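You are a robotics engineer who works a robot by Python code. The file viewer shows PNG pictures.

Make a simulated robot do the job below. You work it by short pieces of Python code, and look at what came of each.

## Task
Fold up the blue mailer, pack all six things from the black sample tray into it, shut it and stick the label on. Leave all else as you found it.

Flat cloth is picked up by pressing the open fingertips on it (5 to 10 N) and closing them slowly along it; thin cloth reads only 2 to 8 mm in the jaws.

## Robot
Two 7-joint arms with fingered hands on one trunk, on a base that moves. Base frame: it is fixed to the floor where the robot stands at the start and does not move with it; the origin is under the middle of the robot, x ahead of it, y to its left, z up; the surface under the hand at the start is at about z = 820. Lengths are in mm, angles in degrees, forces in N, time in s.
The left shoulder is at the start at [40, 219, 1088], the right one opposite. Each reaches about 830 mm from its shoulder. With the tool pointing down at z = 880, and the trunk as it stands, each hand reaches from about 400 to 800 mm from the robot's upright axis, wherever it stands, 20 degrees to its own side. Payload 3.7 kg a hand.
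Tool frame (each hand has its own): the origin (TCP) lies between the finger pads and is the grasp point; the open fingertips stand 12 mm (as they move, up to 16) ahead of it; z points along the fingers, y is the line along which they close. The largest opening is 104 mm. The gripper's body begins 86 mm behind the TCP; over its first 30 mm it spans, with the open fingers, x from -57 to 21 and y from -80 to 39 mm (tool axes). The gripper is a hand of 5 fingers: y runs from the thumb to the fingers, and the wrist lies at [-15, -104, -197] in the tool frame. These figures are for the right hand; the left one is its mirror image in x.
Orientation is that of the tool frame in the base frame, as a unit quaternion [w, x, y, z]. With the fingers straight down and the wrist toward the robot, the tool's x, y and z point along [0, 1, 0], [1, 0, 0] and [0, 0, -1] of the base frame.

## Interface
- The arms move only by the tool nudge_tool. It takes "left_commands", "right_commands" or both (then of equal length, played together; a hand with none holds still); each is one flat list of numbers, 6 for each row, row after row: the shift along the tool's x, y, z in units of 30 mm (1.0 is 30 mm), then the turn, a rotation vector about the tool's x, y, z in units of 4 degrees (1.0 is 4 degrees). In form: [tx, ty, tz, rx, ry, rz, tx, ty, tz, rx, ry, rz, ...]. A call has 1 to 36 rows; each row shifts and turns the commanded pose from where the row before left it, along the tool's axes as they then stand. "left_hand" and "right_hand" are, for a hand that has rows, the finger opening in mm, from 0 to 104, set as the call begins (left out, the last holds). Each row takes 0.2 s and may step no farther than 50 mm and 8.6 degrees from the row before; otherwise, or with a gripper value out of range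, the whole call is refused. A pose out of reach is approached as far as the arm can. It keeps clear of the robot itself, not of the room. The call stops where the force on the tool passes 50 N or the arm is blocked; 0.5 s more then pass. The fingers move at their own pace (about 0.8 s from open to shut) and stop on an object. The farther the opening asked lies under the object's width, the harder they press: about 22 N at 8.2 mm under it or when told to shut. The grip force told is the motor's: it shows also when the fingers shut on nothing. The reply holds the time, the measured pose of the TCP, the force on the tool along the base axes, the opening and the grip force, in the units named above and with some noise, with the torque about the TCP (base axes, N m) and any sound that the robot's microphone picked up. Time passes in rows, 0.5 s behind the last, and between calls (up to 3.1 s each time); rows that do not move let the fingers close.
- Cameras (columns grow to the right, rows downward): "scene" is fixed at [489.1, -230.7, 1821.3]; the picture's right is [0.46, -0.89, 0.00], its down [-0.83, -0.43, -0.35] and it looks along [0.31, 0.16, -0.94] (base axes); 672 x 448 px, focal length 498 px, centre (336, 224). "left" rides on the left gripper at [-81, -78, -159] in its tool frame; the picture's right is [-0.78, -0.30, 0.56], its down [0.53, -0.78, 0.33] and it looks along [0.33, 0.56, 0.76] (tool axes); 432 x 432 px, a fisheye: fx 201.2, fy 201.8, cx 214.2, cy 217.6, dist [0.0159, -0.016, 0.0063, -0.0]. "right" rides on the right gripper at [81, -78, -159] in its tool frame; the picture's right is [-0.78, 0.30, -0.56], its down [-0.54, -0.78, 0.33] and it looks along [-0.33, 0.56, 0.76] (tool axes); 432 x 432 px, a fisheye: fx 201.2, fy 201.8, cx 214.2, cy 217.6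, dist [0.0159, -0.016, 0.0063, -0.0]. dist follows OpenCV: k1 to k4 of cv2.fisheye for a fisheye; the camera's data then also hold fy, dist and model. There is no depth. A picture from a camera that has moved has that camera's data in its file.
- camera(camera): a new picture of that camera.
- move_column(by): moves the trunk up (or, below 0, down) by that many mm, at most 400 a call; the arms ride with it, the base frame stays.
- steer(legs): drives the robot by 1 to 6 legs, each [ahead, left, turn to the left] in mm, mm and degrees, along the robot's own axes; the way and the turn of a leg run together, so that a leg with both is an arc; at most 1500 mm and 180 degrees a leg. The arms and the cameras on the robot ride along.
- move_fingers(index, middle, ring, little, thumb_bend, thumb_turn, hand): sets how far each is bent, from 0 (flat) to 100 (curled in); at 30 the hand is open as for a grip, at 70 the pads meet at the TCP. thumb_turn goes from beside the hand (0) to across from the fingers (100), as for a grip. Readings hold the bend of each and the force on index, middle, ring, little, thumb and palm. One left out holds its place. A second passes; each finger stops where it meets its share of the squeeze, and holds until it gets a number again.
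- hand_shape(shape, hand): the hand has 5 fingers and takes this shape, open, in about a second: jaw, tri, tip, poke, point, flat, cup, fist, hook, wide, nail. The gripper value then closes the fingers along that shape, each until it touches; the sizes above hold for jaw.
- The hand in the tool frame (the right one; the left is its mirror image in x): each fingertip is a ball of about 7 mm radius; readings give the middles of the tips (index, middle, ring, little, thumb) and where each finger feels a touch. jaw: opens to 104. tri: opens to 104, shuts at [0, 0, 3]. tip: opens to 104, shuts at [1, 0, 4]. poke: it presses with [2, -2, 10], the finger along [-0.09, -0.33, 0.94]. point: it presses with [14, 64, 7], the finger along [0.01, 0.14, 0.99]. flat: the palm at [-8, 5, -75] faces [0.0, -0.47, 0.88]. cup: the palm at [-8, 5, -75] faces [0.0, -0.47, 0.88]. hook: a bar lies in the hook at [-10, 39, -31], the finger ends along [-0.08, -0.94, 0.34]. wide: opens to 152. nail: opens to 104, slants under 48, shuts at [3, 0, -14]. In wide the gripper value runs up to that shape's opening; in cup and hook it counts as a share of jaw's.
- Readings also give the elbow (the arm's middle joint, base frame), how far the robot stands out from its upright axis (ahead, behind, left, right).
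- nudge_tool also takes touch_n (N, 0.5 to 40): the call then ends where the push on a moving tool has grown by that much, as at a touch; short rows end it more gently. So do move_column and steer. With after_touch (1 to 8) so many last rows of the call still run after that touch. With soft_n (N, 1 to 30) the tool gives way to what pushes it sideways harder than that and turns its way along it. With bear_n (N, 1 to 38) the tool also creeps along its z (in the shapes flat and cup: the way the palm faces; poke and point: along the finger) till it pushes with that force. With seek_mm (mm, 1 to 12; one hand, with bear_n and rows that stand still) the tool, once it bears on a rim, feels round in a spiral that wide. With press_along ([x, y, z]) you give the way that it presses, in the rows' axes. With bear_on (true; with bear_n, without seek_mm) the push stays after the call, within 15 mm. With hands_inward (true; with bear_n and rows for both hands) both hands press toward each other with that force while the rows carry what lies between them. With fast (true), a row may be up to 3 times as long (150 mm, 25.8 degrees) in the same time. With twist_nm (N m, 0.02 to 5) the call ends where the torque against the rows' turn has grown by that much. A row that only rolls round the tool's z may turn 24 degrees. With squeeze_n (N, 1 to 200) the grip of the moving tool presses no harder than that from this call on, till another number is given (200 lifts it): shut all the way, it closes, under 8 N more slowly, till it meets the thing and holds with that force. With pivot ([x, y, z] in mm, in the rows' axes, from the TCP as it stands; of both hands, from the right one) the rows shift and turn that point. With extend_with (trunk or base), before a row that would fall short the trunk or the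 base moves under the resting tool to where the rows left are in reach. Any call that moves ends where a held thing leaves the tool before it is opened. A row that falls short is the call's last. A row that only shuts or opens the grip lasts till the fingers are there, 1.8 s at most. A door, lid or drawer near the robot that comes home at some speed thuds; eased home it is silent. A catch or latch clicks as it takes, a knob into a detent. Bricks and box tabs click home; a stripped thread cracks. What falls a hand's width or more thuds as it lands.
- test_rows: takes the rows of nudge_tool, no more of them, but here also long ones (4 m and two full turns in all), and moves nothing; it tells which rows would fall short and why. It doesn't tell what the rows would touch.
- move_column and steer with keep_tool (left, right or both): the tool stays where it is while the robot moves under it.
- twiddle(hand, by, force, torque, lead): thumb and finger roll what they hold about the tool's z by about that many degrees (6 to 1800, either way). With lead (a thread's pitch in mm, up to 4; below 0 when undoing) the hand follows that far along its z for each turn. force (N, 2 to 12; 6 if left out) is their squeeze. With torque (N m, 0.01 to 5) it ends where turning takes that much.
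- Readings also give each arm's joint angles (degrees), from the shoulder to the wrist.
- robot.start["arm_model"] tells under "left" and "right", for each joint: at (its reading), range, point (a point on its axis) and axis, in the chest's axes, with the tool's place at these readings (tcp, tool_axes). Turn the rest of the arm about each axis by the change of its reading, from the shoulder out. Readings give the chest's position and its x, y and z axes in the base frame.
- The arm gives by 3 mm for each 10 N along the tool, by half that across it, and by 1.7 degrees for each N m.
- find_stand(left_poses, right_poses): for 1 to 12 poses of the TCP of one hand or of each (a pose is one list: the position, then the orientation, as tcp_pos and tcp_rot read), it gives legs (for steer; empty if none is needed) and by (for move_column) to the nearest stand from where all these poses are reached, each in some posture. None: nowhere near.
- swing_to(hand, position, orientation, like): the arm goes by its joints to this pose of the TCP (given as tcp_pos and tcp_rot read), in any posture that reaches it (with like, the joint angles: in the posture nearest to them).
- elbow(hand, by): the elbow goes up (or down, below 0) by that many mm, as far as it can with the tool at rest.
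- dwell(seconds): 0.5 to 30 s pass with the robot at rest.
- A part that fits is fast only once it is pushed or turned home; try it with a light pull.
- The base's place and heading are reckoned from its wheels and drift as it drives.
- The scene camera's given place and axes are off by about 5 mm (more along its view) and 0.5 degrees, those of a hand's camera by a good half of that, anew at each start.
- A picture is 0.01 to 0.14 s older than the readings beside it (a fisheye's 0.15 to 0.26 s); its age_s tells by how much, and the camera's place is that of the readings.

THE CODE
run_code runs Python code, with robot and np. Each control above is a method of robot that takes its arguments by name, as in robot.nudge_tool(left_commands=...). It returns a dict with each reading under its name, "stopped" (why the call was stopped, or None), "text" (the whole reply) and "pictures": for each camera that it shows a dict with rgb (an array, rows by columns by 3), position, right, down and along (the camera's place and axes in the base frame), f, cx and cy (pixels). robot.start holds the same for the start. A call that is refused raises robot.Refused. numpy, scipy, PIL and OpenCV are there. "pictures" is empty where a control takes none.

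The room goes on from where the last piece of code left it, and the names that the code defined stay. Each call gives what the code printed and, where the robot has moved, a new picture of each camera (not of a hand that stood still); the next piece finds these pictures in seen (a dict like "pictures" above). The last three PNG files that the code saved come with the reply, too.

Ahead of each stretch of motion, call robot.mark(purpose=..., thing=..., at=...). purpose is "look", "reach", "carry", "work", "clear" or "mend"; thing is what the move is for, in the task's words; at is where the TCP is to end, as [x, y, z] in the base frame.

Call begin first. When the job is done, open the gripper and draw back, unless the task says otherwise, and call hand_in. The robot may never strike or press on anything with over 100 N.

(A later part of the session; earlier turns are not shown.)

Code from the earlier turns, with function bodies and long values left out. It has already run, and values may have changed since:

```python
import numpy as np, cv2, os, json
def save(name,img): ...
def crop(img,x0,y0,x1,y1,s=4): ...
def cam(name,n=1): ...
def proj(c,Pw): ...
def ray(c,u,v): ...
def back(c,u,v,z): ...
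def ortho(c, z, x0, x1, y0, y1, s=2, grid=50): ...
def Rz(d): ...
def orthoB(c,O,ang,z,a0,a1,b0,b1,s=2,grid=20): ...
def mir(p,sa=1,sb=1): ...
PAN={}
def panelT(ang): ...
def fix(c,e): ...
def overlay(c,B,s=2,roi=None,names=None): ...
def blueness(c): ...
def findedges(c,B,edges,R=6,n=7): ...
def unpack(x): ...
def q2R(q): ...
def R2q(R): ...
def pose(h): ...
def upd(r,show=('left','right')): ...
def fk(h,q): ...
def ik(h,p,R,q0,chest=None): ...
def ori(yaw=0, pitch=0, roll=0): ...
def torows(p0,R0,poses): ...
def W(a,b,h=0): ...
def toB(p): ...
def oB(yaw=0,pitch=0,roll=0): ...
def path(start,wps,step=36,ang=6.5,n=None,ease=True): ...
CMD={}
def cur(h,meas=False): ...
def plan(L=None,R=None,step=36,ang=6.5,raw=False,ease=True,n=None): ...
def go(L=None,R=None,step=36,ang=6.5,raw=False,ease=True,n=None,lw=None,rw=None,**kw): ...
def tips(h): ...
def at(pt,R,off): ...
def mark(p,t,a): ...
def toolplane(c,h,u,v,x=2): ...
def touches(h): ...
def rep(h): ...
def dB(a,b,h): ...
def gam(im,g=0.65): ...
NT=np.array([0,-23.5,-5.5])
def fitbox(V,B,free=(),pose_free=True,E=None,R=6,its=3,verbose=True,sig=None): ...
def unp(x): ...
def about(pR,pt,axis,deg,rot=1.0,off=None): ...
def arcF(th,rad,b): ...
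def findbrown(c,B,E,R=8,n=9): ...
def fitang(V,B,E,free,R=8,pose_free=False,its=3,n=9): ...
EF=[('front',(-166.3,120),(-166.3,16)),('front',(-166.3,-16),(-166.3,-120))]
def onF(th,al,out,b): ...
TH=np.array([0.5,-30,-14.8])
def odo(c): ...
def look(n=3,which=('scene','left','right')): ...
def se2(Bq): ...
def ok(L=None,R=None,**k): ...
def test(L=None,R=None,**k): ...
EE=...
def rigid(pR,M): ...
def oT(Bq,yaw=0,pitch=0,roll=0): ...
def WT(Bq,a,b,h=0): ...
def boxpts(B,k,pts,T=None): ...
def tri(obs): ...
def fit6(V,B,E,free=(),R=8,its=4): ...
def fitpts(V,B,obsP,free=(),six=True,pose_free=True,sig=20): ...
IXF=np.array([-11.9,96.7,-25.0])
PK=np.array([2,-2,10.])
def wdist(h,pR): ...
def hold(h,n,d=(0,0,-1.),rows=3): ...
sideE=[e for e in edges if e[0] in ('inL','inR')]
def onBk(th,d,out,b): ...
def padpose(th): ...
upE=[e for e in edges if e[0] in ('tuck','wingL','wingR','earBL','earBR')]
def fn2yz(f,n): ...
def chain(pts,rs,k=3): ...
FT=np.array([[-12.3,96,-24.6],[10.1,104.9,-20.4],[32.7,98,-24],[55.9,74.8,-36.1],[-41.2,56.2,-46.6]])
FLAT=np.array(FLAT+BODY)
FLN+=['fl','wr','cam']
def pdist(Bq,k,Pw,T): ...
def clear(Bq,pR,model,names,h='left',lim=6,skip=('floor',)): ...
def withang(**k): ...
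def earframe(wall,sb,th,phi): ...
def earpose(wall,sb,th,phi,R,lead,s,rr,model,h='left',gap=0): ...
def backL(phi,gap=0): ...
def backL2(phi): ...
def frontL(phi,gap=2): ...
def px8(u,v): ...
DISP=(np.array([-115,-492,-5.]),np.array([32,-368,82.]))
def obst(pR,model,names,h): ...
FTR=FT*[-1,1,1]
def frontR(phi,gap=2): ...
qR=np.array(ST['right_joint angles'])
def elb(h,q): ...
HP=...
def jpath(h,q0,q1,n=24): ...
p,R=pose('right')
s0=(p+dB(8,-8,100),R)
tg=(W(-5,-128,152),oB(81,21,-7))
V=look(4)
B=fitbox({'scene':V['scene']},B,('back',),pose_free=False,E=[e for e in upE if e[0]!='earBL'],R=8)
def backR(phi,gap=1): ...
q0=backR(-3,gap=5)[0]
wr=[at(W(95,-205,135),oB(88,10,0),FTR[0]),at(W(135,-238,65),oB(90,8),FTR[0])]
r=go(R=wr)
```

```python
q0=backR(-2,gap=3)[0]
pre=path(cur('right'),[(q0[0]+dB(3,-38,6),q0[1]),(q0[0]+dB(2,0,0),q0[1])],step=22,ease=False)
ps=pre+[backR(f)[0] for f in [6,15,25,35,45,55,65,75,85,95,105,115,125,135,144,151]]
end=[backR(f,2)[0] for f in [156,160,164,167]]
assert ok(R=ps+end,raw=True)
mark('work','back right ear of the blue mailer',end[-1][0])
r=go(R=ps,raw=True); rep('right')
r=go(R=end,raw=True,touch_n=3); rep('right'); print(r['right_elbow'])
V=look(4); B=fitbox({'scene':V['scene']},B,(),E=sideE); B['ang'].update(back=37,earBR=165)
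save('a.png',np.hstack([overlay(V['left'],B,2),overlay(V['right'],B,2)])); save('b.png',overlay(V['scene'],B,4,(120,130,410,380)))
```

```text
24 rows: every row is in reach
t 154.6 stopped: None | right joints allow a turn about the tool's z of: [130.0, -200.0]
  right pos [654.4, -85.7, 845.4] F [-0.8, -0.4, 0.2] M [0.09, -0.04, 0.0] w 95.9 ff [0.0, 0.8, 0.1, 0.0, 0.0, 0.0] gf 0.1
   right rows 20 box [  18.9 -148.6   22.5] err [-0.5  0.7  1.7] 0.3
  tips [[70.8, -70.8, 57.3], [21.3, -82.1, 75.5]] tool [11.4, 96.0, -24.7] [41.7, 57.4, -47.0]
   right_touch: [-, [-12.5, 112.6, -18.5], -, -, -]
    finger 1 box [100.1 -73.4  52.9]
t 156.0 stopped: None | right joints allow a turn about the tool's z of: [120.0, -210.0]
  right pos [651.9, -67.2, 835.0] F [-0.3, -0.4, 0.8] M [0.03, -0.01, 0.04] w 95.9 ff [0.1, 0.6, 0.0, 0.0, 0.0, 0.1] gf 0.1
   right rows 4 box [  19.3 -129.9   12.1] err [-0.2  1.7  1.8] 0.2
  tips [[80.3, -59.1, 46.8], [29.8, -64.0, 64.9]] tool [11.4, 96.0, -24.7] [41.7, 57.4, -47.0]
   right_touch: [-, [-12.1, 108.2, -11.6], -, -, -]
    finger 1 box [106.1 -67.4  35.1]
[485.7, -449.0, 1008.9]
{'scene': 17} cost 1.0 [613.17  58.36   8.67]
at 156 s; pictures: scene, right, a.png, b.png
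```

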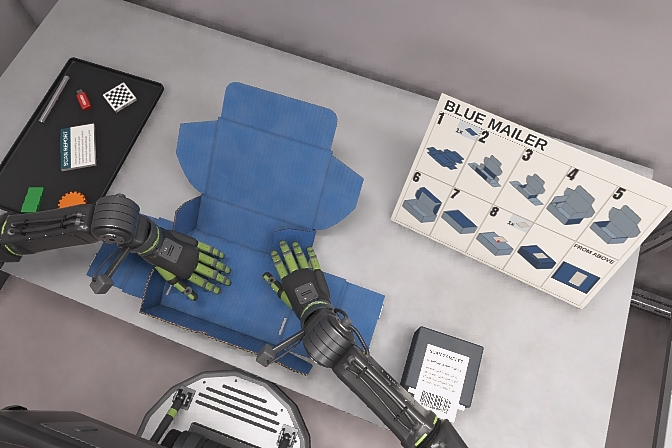

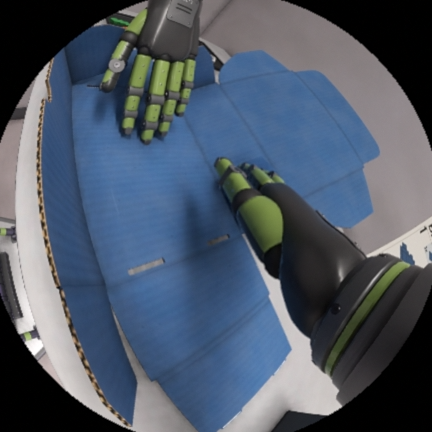

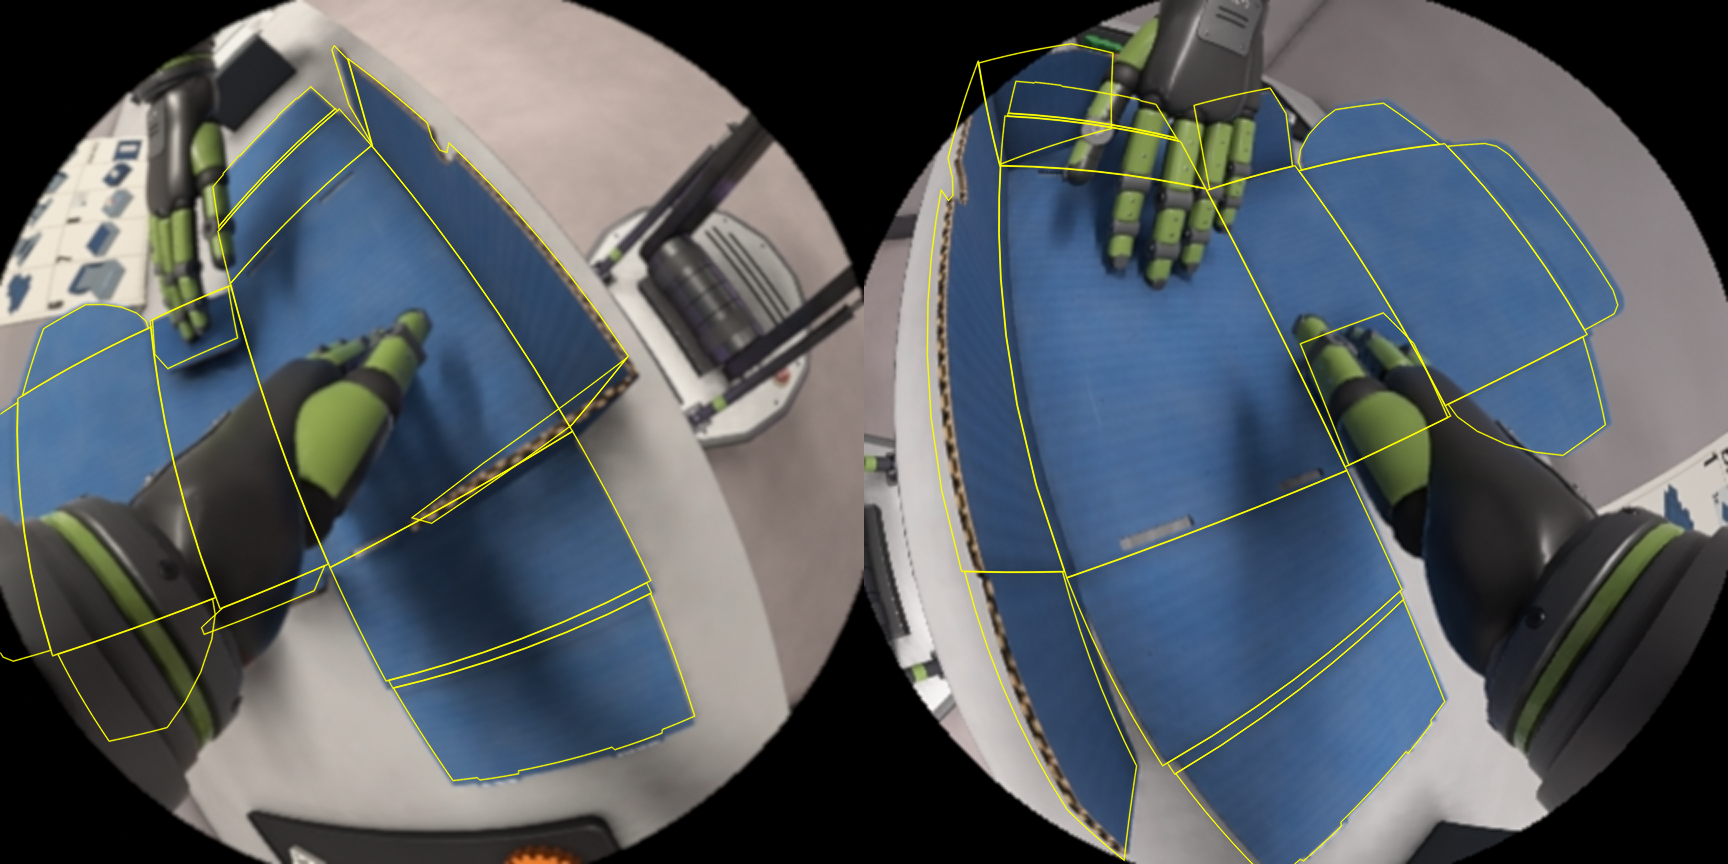

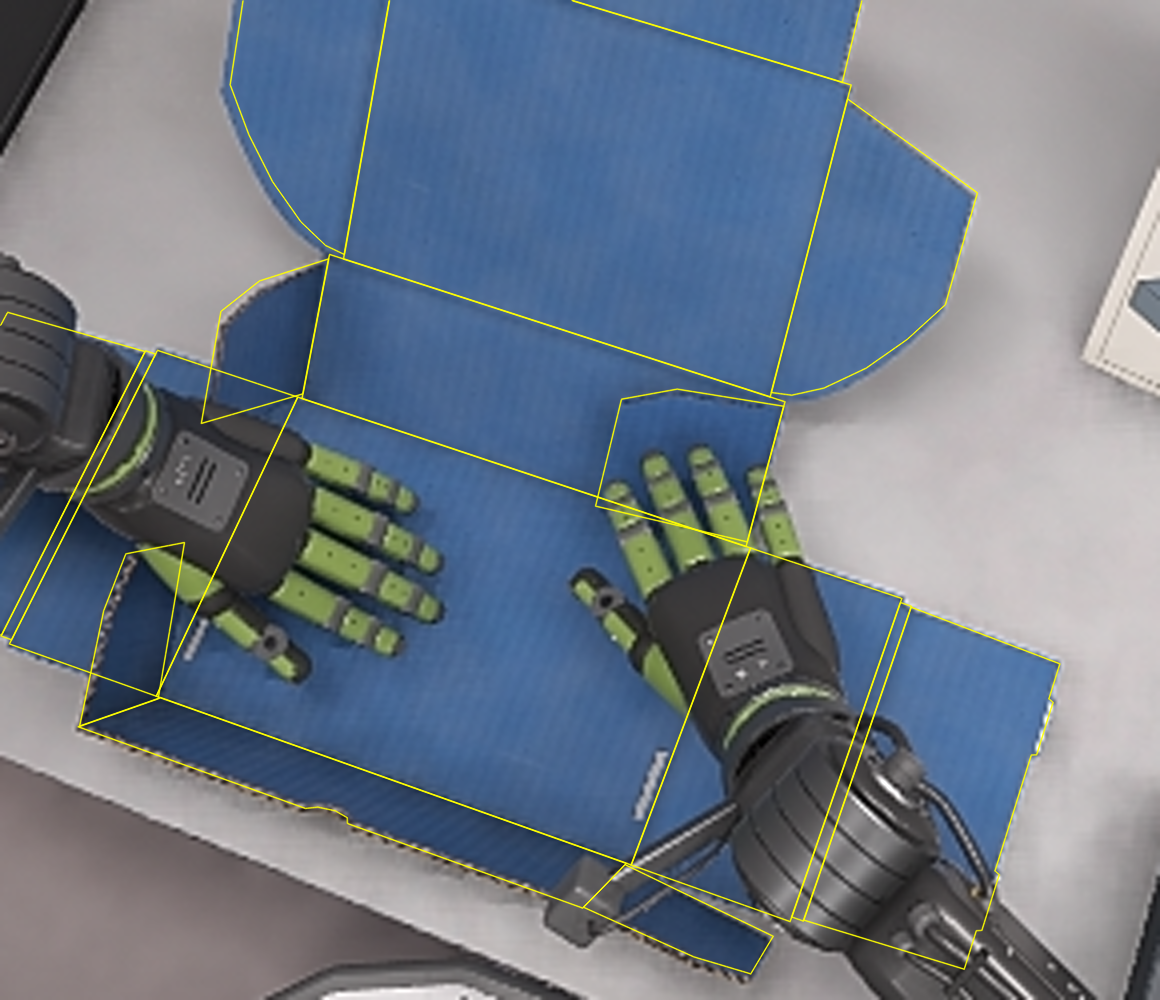

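```python
CMD.pop('right',None)
back_=[backR(152,3)[0],backR(135,3)[0],backR(115,4)[0],backR(95,5)[0],backR(76,8)[0]]
q0=frontR(-7,gap=8)[0]
mid=[at(W(45,-200,70),oB(86,2),FTR[1]),at(W(-70,-230,58),oB(80,0),FTR[1]),at(W(-138,-222,38),oB(74,1),FTR[1]),q0]
ps1=path(cur('right'),back_+mid,step=30,ang=7)
ps2=[frontR(f)[0] for f in [-2,8,19,30,40,50,60,70,80,90,100,110,120,130,139,147]]
end=[frontR(f)[0] for f in [152,157,161,165]]
Bq=withang(earBR=80,back=38)
print([clear(Bq,q,FLAT,FLN,'right',lim=8)+obst(q,FLAT,FLN,'right') for q in ps1[7:]],len(ps1))
assert ok(R=ps1+ps2,raw=True)
mark('reach','front right ear of the blue mailer',q0[0])
r=go(R=ps1,raw=True); print(r['right_elbow'])
assert ok(R=ps2+end,raw=True)
mark('work','front right ear of the blue mailer',end[-1][0])
r=go(R=ps2,raw=True); rep('right')
r=go(R=end,raw=True,touch_n=3); rep('right'); print(r['right_elbow'])
V=look(4); B=fitbox({'scene':V['scene']},B,(),E=sideE); B['ang'].update(back=38,earBR=80,earFR=165)
save('a.png',np.hstack([overlay(V['left'],B,2),overlay(V['right'],B,2)])); save('b.png',overlay(V['scene'],B,4,(120,130,410,380)))
```

```text
[' low:m63disp:t47', ' low:m61disp:t42', ' low:m59disp:t38', ' low:m56disp:t35', ' low:m53disp:t32', ' low:m49disp:t32', ' low:m43disp:p38', ' low:m34disp:p34', ' low:m26disp:p36', 'earFR:r8 low:m17disp:p47', 'earFR:l2 low:m12disp:p55'] 18
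34 rows: every row is in reach
t 160.9 stopped: None | right joints allow a turn about the tool's z of: [0.0, -160.0]
  right pos [473.0, -236.0, 816.5] F [0.1, -0.2, -1.3] M [0.02, 0.0, 0.05] w 95.9 ff [0.0, 0.0, 0.1, 0.1, 0.0, 0.0] gf 0.0
   right rows 18 box [-183.  -269.8   -6.4] err [ 1.4 -3.  -2.2] 0.4
[273.8, -518.7, 1138.5]
20 rows: every row is in reach
t 164.6 stopped: None | right joints allow a turn about the tool's z of: [200.0, -130.0]
  right pos [626.8, -109.7, 839.0] F [0.5, 0.3, -0.3] M [-0.01, -0.02, -0.03] w 95.9 ff [0.7, 0.0, 0.0, 0.0, 0.1, 0.0] gf 0.1
   right rows 16 box [ -11.9 -168.2   16.1] err [ 2.2 -1.  -3.2] 0.2
  tips [[-61.9, -87.4, 45.2], [-72.5, -135.9, 66.3]] tool [11.7, 95.8, -23.9] [41.7, 57.4, -47.0]
   right_touch: [[15.2, 104.3, -22.9], -, -, -, -]
    finger 0 box [-68.6 -81.1  44.7]
t 166.7 stopped: None | right joints allow a turn about the tool's z of: [200.0, -130.0]
  right pos [618.3, -91.1, 833.7] F [0.7, 0.1, -0.1] M [0.06, 0.05, -0.05] w 95.9 ff [0.8, 0.0, 0.0, 0.0, 0.0, 0.1] gf 0.0
   right rows 4 box [ -17.5 -148.5   10.8] err [-0.9 -0.5 -1.2] 0.4
  tips [[-76.0, -75.0, 40.9], [-81.1, -124.7, 62.1]] tool [11.1, 95.3, -23.1] [41.7, 57.4, -47.0]
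   right_touch: [[15.6, 102.6, -21.7], -, -, -, -]
    finger 0 box [-83.7 -71.1  40.1]
[530.4, -406.0, 999.8]
{'scene': 11} cost 1.0 [613.23  58.38   8.7 ]
at 167 s; pictures: scene, right, a.png, b.png
```

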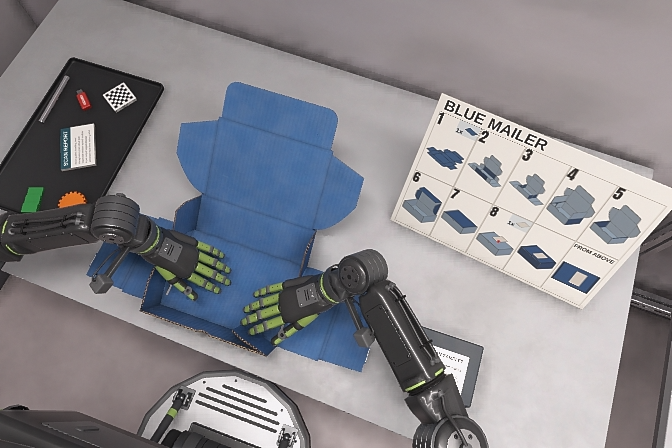

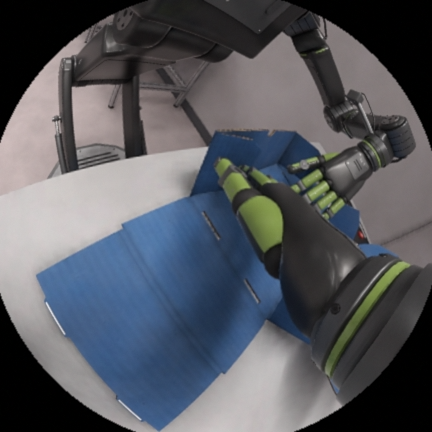

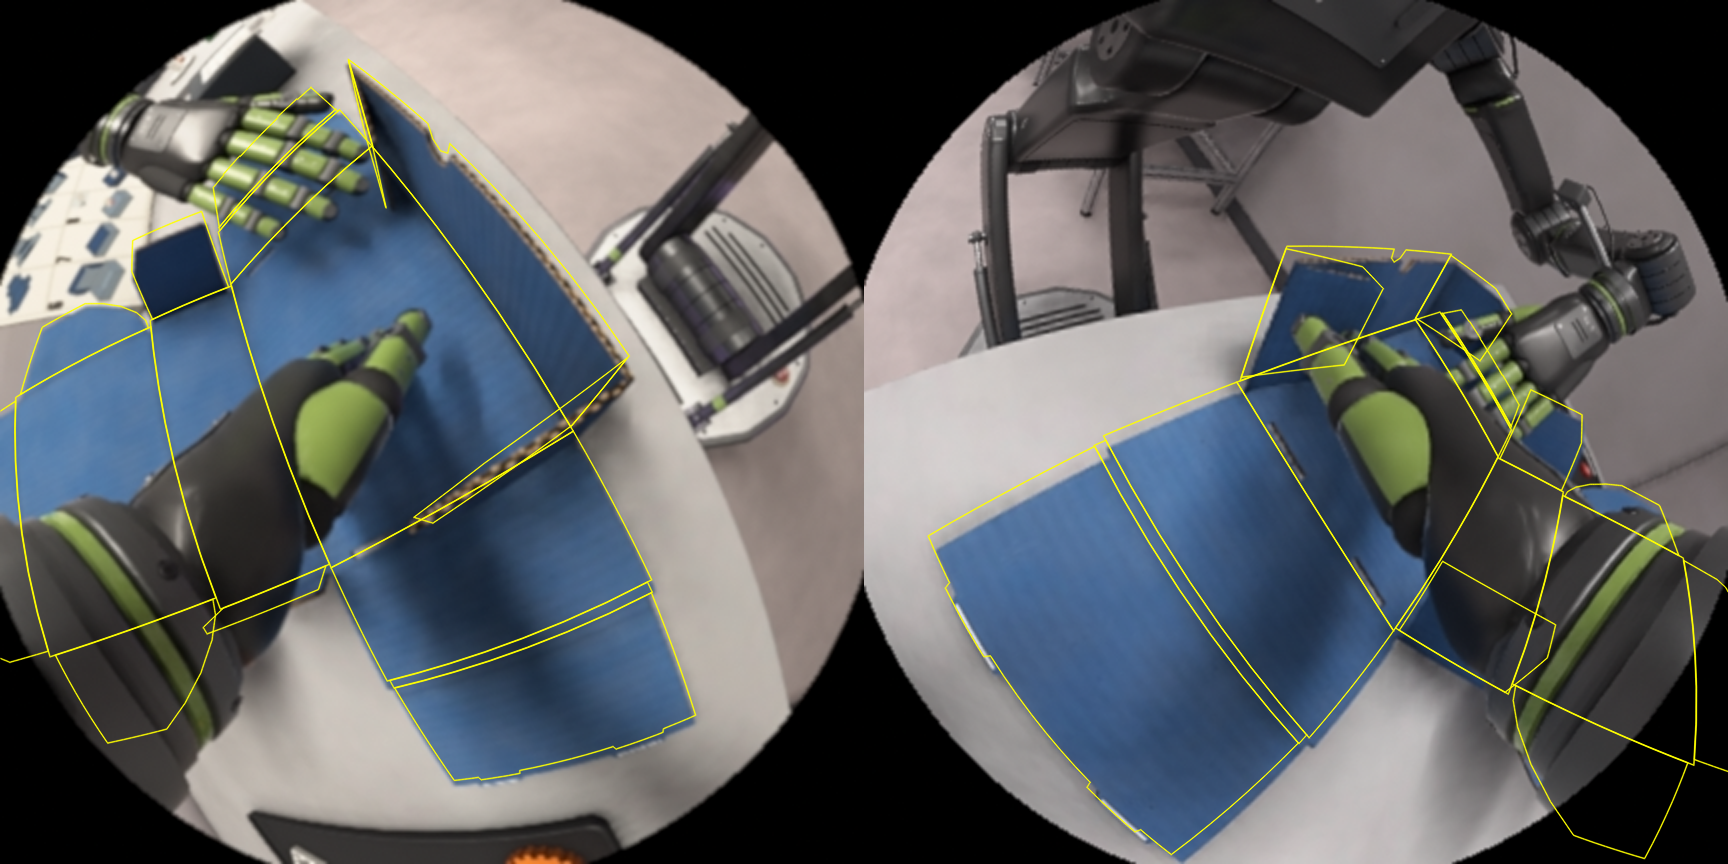

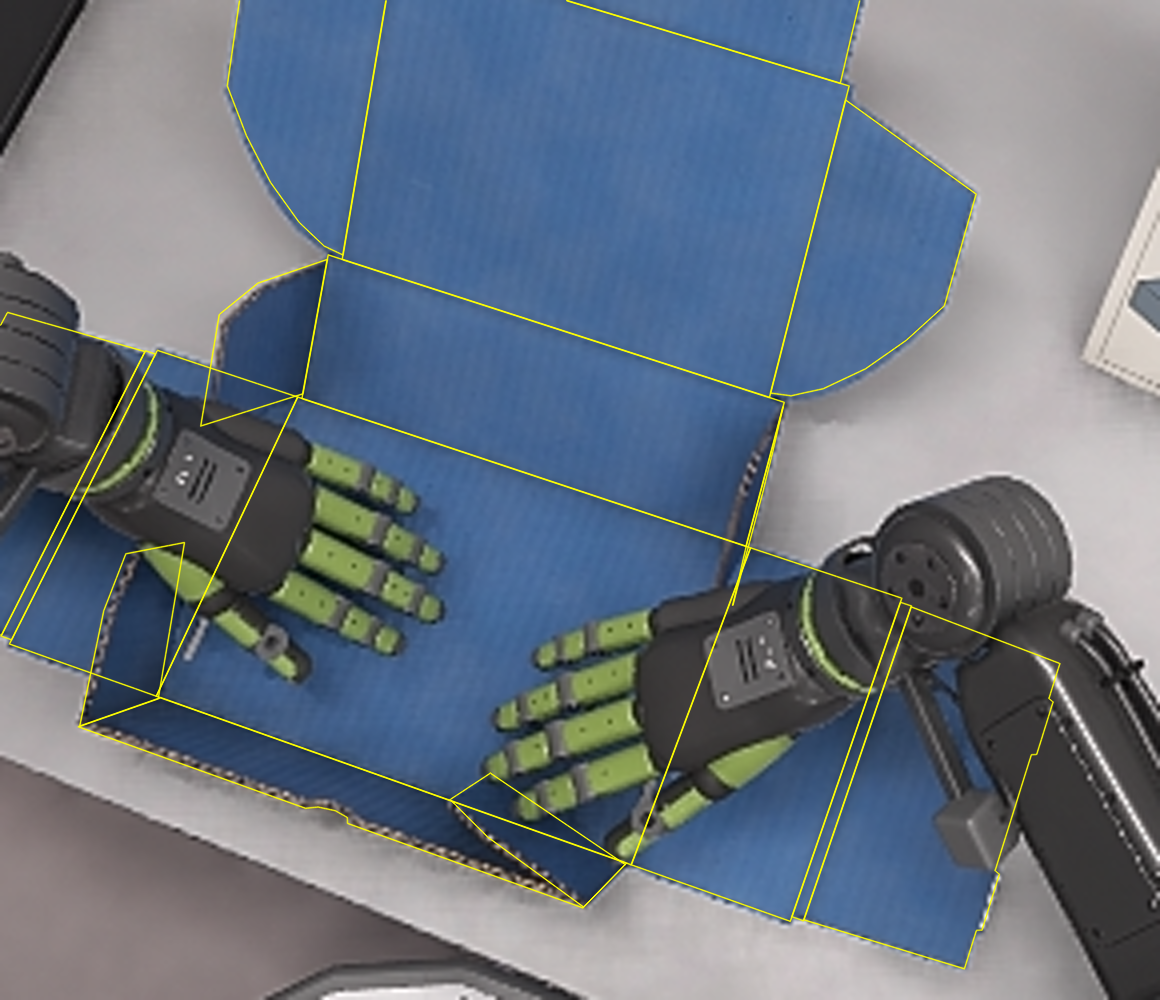

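```python
import inspect,time
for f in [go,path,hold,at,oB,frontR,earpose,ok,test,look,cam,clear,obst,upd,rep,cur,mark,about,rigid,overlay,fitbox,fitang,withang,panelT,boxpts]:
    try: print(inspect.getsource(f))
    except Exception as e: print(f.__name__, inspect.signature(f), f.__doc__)
print(B)
```

```text
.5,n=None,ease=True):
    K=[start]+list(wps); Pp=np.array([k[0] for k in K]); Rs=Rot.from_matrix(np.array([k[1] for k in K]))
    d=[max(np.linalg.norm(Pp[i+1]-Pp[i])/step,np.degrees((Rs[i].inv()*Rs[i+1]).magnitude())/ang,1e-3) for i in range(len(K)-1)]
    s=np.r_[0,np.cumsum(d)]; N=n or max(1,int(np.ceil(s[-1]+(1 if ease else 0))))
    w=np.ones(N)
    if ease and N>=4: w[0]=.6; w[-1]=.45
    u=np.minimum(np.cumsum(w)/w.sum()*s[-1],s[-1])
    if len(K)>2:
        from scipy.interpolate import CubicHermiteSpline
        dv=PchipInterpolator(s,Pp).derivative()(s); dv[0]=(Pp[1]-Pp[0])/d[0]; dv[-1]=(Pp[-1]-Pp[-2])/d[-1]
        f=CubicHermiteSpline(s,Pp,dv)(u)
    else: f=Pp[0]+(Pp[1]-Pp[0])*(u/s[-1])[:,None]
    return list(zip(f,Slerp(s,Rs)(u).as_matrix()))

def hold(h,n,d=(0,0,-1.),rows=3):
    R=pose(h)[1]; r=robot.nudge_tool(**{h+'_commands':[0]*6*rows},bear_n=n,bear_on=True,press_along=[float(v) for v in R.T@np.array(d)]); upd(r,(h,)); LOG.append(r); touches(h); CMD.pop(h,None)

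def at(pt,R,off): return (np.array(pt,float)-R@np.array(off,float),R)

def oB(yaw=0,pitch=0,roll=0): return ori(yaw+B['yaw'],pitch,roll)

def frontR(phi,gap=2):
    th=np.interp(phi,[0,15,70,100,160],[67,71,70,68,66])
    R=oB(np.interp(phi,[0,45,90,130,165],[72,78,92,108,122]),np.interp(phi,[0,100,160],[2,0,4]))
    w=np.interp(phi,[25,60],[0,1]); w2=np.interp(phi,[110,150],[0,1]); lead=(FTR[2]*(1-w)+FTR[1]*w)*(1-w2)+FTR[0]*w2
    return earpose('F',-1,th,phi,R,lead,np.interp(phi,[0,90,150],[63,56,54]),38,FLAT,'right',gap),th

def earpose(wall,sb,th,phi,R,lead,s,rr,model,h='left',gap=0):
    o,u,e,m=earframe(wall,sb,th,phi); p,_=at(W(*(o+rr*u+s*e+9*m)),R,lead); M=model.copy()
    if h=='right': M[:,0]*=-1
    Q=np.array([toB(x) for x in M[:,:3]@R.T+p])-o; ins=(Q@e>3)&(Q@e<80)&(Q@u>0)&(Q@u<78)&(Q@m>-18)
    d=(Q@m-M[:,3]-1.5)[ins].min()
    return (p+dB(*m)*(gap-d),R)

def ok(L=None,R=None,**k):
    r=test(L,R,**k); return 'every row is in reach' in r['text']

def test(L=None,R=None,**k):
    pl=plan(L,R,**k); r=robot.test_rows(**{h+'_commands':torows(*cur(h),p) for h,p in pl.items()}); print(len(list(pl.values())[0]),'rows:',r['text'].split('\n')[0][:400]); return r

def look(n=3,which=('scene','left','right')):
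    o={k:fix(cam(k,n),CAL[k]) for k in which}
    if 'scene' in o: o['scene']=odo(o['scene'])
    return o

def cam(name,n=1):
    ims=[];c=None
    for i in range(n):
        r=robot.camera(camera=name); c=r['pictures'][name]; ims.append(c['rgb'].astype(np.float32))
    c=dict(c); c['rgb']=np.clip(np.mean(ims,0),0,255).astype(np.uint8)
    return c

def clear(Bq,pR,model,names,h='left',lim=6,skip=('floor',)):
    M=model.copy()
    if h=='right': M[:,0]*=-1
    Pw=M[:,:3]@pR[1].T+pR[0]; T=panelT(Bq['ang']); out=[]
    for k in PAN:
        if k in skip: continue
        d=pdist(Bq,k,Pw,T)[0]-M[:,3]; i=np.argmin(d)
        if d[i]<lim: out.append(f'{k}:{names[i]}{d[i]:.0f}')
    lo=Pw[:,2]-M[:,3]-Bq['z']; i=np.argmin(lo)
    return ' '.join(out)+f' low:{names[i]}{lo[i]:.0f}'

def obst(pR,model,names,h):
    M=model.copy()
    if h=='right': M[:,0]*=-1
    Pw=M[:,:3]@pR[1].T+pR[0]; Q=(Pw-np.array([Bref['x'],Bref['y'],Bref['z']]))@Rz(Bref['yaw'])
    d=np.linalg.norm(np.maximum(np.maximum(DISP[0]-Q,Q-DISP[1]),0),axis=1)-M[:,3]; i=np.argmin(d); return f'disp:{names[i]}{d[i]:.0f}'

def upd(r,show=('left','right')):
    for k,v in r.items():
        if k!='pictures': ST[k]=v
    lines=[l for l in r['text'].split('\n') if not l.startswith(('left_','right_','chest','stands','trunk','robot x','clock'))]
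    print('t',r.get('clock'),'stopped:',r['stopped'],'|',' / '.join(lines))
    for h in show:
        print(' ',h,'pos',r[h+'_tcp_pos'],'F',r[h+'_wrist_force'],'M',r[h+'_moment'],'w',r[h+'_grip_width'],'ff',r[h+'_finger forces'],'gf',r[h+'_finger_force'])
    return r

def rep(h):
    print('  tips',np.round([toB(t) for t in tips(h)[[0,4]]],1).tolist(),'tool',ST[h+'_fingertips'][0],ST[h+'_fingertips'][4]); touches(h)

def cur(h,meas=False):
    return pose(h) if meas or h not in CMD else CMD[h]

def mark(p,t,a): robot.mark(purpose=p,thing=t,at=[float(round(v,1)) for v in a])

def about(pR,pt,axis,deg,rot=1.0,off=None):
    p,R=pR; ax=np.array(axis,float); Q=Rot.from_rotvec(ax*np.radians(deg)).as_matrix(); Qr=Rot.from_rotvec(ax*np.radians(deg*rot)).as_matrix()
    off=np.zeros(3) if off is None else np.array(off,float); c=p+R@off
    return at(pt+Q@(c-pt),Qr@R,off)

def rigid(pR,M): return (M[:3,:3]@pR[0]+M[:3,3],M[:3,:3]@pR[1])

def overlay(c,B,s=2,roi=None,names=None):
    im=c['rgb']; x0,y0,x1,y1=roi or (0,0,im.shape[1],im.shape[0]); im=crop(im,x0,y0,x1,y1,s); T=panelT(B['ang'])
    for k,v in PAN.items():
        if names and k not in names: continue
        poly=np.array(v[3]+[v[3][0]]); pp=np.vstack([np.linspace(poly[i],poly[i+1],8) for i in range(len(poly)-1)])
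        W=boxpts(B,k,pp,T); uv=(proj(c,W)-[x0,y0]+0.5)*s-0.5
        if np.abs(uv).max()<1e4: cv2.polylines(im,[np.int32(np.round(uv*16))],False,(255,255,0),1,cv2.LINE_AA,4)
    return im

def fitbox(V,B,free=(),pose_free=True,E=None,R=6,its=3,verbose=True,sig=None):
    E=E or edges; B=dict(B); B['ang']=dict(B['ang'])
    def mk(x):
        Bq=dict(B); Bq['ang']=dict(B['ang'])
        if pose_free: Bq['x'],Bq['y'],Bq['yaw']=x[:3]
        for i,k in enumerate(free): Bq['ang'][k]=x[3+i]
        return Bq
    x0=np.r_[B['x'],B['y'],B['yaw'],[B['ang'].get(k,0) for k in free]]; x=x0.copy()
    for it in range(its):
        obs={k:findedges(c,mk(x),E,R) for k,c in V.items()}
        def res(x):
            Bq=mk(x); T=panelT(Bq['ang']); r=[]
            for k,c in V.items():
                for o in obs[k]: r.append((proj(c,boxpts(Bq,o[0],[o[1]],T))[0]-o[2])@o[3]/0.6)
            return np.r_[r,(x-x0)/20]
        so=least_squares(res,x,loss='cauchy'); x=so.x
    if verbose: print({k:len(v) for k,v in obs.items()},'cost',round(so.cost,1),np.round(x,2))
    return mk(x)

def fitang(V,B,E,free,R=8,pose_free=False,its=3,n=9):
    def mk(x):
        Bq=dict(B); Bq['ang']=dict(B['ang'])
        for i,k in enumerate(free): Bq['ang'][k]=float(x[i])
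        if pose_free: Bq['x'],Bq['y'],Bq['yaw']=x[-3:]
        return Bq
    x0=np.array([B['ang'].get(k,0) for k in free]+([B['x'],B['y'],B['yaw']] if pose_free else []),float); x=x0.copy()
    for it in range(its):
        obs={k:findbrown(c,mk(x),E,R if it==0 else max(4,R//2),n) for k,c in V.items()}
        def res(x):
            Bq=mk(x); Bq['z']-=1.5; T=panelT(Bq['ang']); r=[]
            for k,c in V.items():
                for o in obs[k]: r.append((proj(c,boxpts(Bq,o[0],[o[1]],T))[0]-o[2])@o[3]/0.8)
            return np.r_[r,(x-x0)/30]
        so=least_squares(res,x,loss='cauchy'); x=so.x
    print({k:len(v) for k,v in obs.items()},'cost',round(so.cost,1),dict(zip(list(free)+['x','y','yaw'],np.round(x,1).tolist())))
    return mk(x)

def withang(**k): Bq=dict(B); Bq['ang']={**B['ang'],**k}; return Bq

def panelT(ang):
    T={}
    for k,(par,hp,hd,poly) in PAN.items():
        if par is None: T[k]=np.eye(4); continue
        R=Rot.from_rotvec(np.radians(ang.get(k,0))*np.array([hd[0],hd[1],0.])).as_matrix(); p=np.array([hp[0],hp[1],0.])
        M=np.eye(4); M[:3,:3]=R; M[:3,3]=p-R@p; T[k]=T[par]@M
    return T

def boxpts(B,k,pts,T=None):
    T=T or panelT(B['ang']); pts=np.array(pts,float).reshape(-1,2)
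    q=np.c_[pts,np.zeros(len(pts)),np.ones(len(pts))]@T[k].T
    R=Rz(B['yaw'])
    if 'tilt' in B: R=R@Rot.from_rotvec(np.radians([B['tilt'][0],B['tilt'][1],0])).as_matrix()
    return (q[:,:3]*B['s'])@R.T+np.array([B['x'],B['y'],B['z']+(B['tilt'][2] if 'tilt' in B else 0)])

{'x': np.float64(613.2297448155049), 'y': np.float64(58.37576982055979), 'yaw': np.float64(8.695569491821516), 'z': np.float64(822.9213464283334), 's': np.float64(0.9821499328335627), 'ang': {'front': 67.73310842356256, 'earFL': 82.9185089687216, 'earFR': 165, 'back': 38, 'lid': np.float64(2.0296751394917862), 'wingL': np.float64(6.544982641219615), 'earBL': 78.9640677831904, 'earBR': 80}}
at 167 s; pictures: none, as the robot has not moved
```

```python
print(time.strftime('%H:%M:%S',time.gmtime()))
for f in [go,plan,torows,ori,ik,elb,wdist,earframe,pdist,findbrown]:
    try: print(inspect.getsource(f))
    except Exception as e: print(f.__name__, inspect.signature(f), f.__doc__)
for k,v in PAN.items(): print(k,v)
print(FT,FLN); print(np.round(FLAT,0)); print(TH,NT,PK,IXF,DISP)
V=look(2)
save(np.hstack([crop(V['left']['rgb'],0,0,432,432,2),crop(V['right']['rgb'],0,0,432,432,2)]),'a.png')
save(crop(V['scene']['rgb'],100,80,560,448,2),'b.png')
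```

```text
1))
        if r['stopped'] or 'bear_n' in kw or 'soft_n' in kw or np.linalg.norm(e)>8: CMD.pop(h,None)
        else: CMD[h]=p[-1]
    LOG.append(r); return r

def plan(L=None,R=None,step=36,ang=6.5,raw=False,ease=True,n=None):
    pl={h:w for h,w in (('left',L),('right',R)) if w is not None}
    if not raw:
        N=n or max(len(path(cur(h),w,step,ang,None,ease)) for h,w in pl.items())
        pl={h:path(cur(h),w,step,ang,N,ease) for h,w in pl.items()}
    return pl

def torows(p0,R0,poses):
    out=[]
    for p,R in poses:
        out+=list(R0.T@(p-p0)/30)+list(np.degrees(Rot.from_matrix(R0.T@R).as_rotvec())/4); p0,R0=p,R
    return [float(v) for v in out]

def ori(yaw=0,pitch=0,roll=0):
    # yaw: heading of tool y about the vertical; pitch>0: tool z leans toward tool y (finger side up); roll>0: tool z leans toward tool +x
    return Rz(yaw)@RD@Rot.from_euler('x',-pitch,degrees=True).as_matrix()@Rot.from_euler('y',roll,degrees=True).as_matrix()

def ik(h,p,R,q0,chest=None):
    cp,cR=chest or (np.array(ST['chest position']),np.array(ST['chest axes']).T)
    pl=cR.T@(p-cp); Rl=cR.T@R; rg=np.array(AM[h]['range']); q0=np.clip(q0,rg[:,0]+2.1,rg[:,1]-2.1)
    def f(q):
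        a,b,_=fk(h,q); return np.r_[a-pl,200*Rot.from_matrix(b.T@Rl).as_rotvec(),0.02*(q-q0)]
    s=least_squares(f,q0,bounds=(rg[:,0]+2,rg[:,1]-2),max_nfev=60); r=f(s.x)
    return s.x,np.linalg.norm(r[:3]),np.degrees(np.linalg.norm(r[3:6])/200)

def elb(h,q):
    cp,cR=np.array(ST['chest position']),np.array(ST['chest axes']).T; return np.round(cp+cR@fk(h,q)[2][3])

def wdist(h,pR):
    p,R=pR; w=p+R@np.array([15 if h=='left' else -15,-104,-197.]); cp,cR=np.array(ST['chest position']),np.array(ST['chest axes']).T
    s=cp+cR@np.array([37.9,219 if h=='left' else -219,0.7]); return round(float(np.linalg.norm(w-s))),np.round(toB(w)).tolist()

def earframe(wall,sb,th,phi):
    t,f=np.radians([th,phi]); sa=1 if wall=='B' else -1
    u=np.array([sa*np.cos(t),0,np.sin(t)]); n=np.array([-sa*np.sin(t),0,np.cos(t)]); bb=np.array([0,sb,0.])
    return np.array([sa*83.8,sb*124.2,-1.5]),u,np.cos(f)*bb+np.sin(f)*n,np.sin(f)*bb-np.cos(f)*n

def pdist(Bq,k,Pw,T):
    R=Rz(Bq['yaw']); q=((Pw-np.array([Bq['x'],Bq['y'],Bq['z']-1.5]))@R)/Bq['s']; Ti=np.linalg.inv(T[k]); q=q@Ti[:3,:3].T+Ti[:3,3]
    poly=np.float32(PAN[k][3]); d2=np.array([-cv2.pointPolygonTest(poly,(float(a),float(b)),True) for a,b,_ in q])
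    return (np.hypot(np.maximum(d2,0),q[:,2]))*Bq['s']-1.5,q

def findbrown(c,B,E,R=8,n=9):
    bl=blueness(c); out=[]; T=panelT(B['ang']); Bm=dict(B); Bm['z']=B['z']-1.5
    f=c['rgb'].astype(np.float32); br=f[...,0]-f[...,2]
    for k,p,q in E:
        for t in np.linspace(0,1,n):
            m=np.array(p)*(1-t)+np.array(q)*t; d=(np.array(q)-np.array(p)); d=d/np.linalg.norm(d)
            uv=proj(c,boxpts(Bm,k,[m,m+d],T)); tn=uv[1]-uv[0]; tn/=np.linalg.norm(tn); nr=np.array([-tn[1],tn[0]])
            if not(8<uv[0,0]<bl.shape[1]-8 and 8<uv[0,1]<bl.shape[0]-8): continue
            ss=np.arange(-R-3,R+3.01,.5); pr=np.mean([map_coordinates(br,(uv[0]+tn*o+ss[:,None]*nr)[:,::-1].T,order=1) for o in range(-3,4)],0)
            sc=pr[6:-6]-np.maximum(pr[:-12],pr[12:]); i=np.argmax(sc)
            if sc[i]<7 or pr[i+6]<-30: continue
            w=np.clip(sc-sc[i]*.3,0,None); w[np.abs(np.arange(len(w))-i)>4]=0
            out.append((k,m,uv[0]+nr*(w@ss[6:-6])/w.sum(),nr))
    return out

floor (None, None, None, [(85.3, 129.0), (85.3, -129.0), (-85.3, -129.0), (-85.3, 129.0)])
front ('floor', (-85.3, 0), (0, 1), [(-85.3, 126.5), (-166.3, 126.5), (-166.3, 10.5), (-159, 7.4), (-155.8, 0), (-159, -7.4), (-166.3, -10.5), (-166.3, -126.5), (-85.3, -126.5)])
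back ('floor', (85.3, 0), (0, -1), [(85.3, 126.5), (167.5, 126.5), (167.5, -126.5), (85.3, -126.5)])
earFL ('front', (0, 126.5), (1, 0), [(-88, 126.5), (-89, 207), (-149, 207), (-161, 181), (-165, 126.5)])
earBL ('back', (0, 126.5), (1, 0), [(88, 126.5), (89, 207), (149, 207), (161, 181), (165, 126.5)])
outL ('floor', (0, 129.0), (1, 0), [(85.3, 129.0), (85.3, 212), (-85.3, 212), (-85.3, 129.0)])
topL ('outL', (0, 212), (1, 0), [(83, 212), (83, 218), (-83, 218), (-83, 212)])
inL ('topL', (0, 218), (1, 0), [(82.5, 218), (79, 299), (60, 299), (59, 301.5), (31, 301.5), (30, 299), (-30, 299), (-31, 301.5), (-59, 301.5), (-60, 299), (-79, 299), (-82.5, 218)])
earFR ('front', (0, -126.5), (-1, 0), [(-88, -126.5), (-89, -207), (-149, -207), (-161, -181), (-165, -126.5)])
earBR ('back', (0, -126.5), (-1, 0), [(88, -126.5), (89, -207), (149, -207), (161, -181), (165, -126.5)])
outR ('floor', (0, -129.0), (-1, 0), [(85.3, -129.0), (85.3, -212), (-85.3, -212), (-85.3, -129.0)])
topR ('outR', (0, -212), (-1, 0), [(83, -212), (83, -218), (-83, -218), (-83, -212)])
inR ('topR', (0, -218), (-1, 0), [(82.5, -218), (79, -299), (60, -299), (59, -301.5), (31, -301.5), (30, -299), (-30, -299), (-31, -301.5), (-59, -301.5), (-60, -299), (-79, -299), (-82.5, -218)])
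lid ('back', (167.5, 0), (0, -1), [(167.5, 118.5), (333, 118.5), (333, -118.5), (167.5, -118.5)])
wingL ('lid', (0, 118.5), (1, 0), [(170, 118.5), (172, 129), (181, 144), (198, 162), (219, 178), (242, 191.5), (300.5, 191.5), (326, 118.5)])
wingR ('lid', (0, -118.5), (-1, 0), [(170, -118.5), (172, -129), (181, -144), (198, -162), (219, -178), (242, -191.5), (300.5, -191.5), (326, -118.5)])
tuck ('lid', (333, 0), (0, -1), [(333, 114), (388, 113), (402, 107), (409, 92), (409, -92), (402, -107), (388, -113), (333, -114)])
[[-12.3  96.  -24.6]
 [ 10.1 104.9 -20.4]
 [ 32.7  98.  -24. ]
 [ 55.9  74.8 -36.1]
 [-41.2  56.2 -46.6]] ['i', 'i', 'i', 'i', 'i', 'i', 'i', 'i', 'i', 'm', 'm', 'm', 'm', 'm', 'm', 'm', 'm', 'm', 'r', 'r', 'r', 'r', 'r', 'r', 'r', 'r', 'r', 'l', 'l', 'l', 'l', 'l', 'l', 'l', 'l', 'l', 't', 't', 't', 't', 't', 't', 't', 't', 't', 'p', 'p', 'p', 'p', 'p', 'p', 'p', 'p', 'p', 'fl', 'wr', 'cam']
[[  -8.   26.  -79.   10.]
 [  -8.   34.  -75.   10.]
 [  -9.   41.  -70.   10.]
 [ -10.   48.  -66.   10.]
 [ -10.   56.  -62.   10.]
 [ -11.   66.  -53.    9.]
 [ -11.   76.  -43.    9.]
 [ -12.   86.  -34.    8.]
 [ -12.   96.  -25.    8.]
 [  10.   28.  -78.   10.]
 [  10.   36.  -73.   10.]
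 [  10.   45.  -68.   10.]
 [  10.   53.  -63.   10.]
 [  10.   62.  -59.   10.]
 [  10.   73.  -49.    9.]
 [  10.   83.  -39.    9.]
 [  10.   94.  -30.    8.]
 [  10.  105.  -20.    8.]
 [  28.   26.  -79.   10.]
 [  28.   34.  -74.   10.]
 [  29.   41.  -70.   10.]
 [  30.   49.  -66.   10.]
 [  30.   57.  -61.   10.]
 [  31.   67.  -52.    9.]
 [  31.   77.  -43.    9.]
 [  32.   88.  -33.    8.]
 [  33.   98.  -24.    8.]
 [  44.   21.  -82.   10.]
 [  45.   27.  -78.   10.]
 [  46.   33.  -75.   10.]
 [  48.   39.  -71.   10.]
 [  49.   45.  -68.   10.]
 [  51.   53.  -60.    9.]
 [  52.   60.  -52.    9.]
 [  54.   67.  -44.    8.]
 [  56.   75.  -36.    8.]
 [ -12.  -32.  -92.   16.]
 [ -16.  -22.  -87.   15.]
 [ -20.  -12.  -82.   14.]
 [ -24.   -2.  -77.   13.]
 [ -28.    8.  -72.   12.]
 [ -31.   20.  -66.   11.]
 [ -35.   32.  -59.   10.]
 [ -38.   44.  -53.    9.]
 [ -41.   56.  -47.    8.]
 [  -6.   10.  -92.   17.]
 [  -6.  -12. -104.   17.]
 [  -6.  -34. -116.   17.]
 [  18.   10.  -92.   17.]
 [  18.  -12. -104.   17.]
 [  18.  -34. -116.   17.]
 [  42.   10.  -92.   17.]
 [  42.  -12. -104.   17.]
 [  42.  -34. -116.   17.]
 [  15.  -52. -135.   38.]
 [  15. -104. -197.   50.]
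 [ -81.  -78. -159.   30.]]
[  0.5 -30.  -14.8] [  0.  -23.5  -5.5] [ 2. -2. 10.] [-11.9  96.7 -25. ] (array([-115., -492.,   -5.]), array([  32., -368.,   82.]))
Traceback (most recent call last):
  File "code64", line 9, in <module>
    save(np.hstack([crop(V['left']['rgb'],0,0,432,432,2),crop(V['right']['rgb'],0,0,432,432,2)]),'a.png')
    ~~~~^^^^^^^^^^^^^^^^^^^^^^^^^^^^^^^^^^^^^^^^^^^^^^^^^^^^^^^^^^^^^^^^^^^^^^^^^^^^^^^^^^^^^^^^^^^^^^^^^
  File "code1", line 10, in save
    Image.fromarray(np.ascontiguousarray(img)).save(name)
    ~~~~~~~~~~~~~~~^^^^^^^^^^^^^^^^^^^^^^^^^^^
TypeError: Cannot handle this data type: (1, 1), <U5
at 167 s; pictures: none, as the robot has not moved
```

```python
save('a.png',np.hstack([crop(V['left']['rgb'],0,0,432,432,2),crop(V['right']['rgb'],0,0,432,432,2)]))
save('b.png',crop(V['scene']['rgb'],0,0,672,448,2))
```

```text
at 167 s; pictures: a.png, b.png
```

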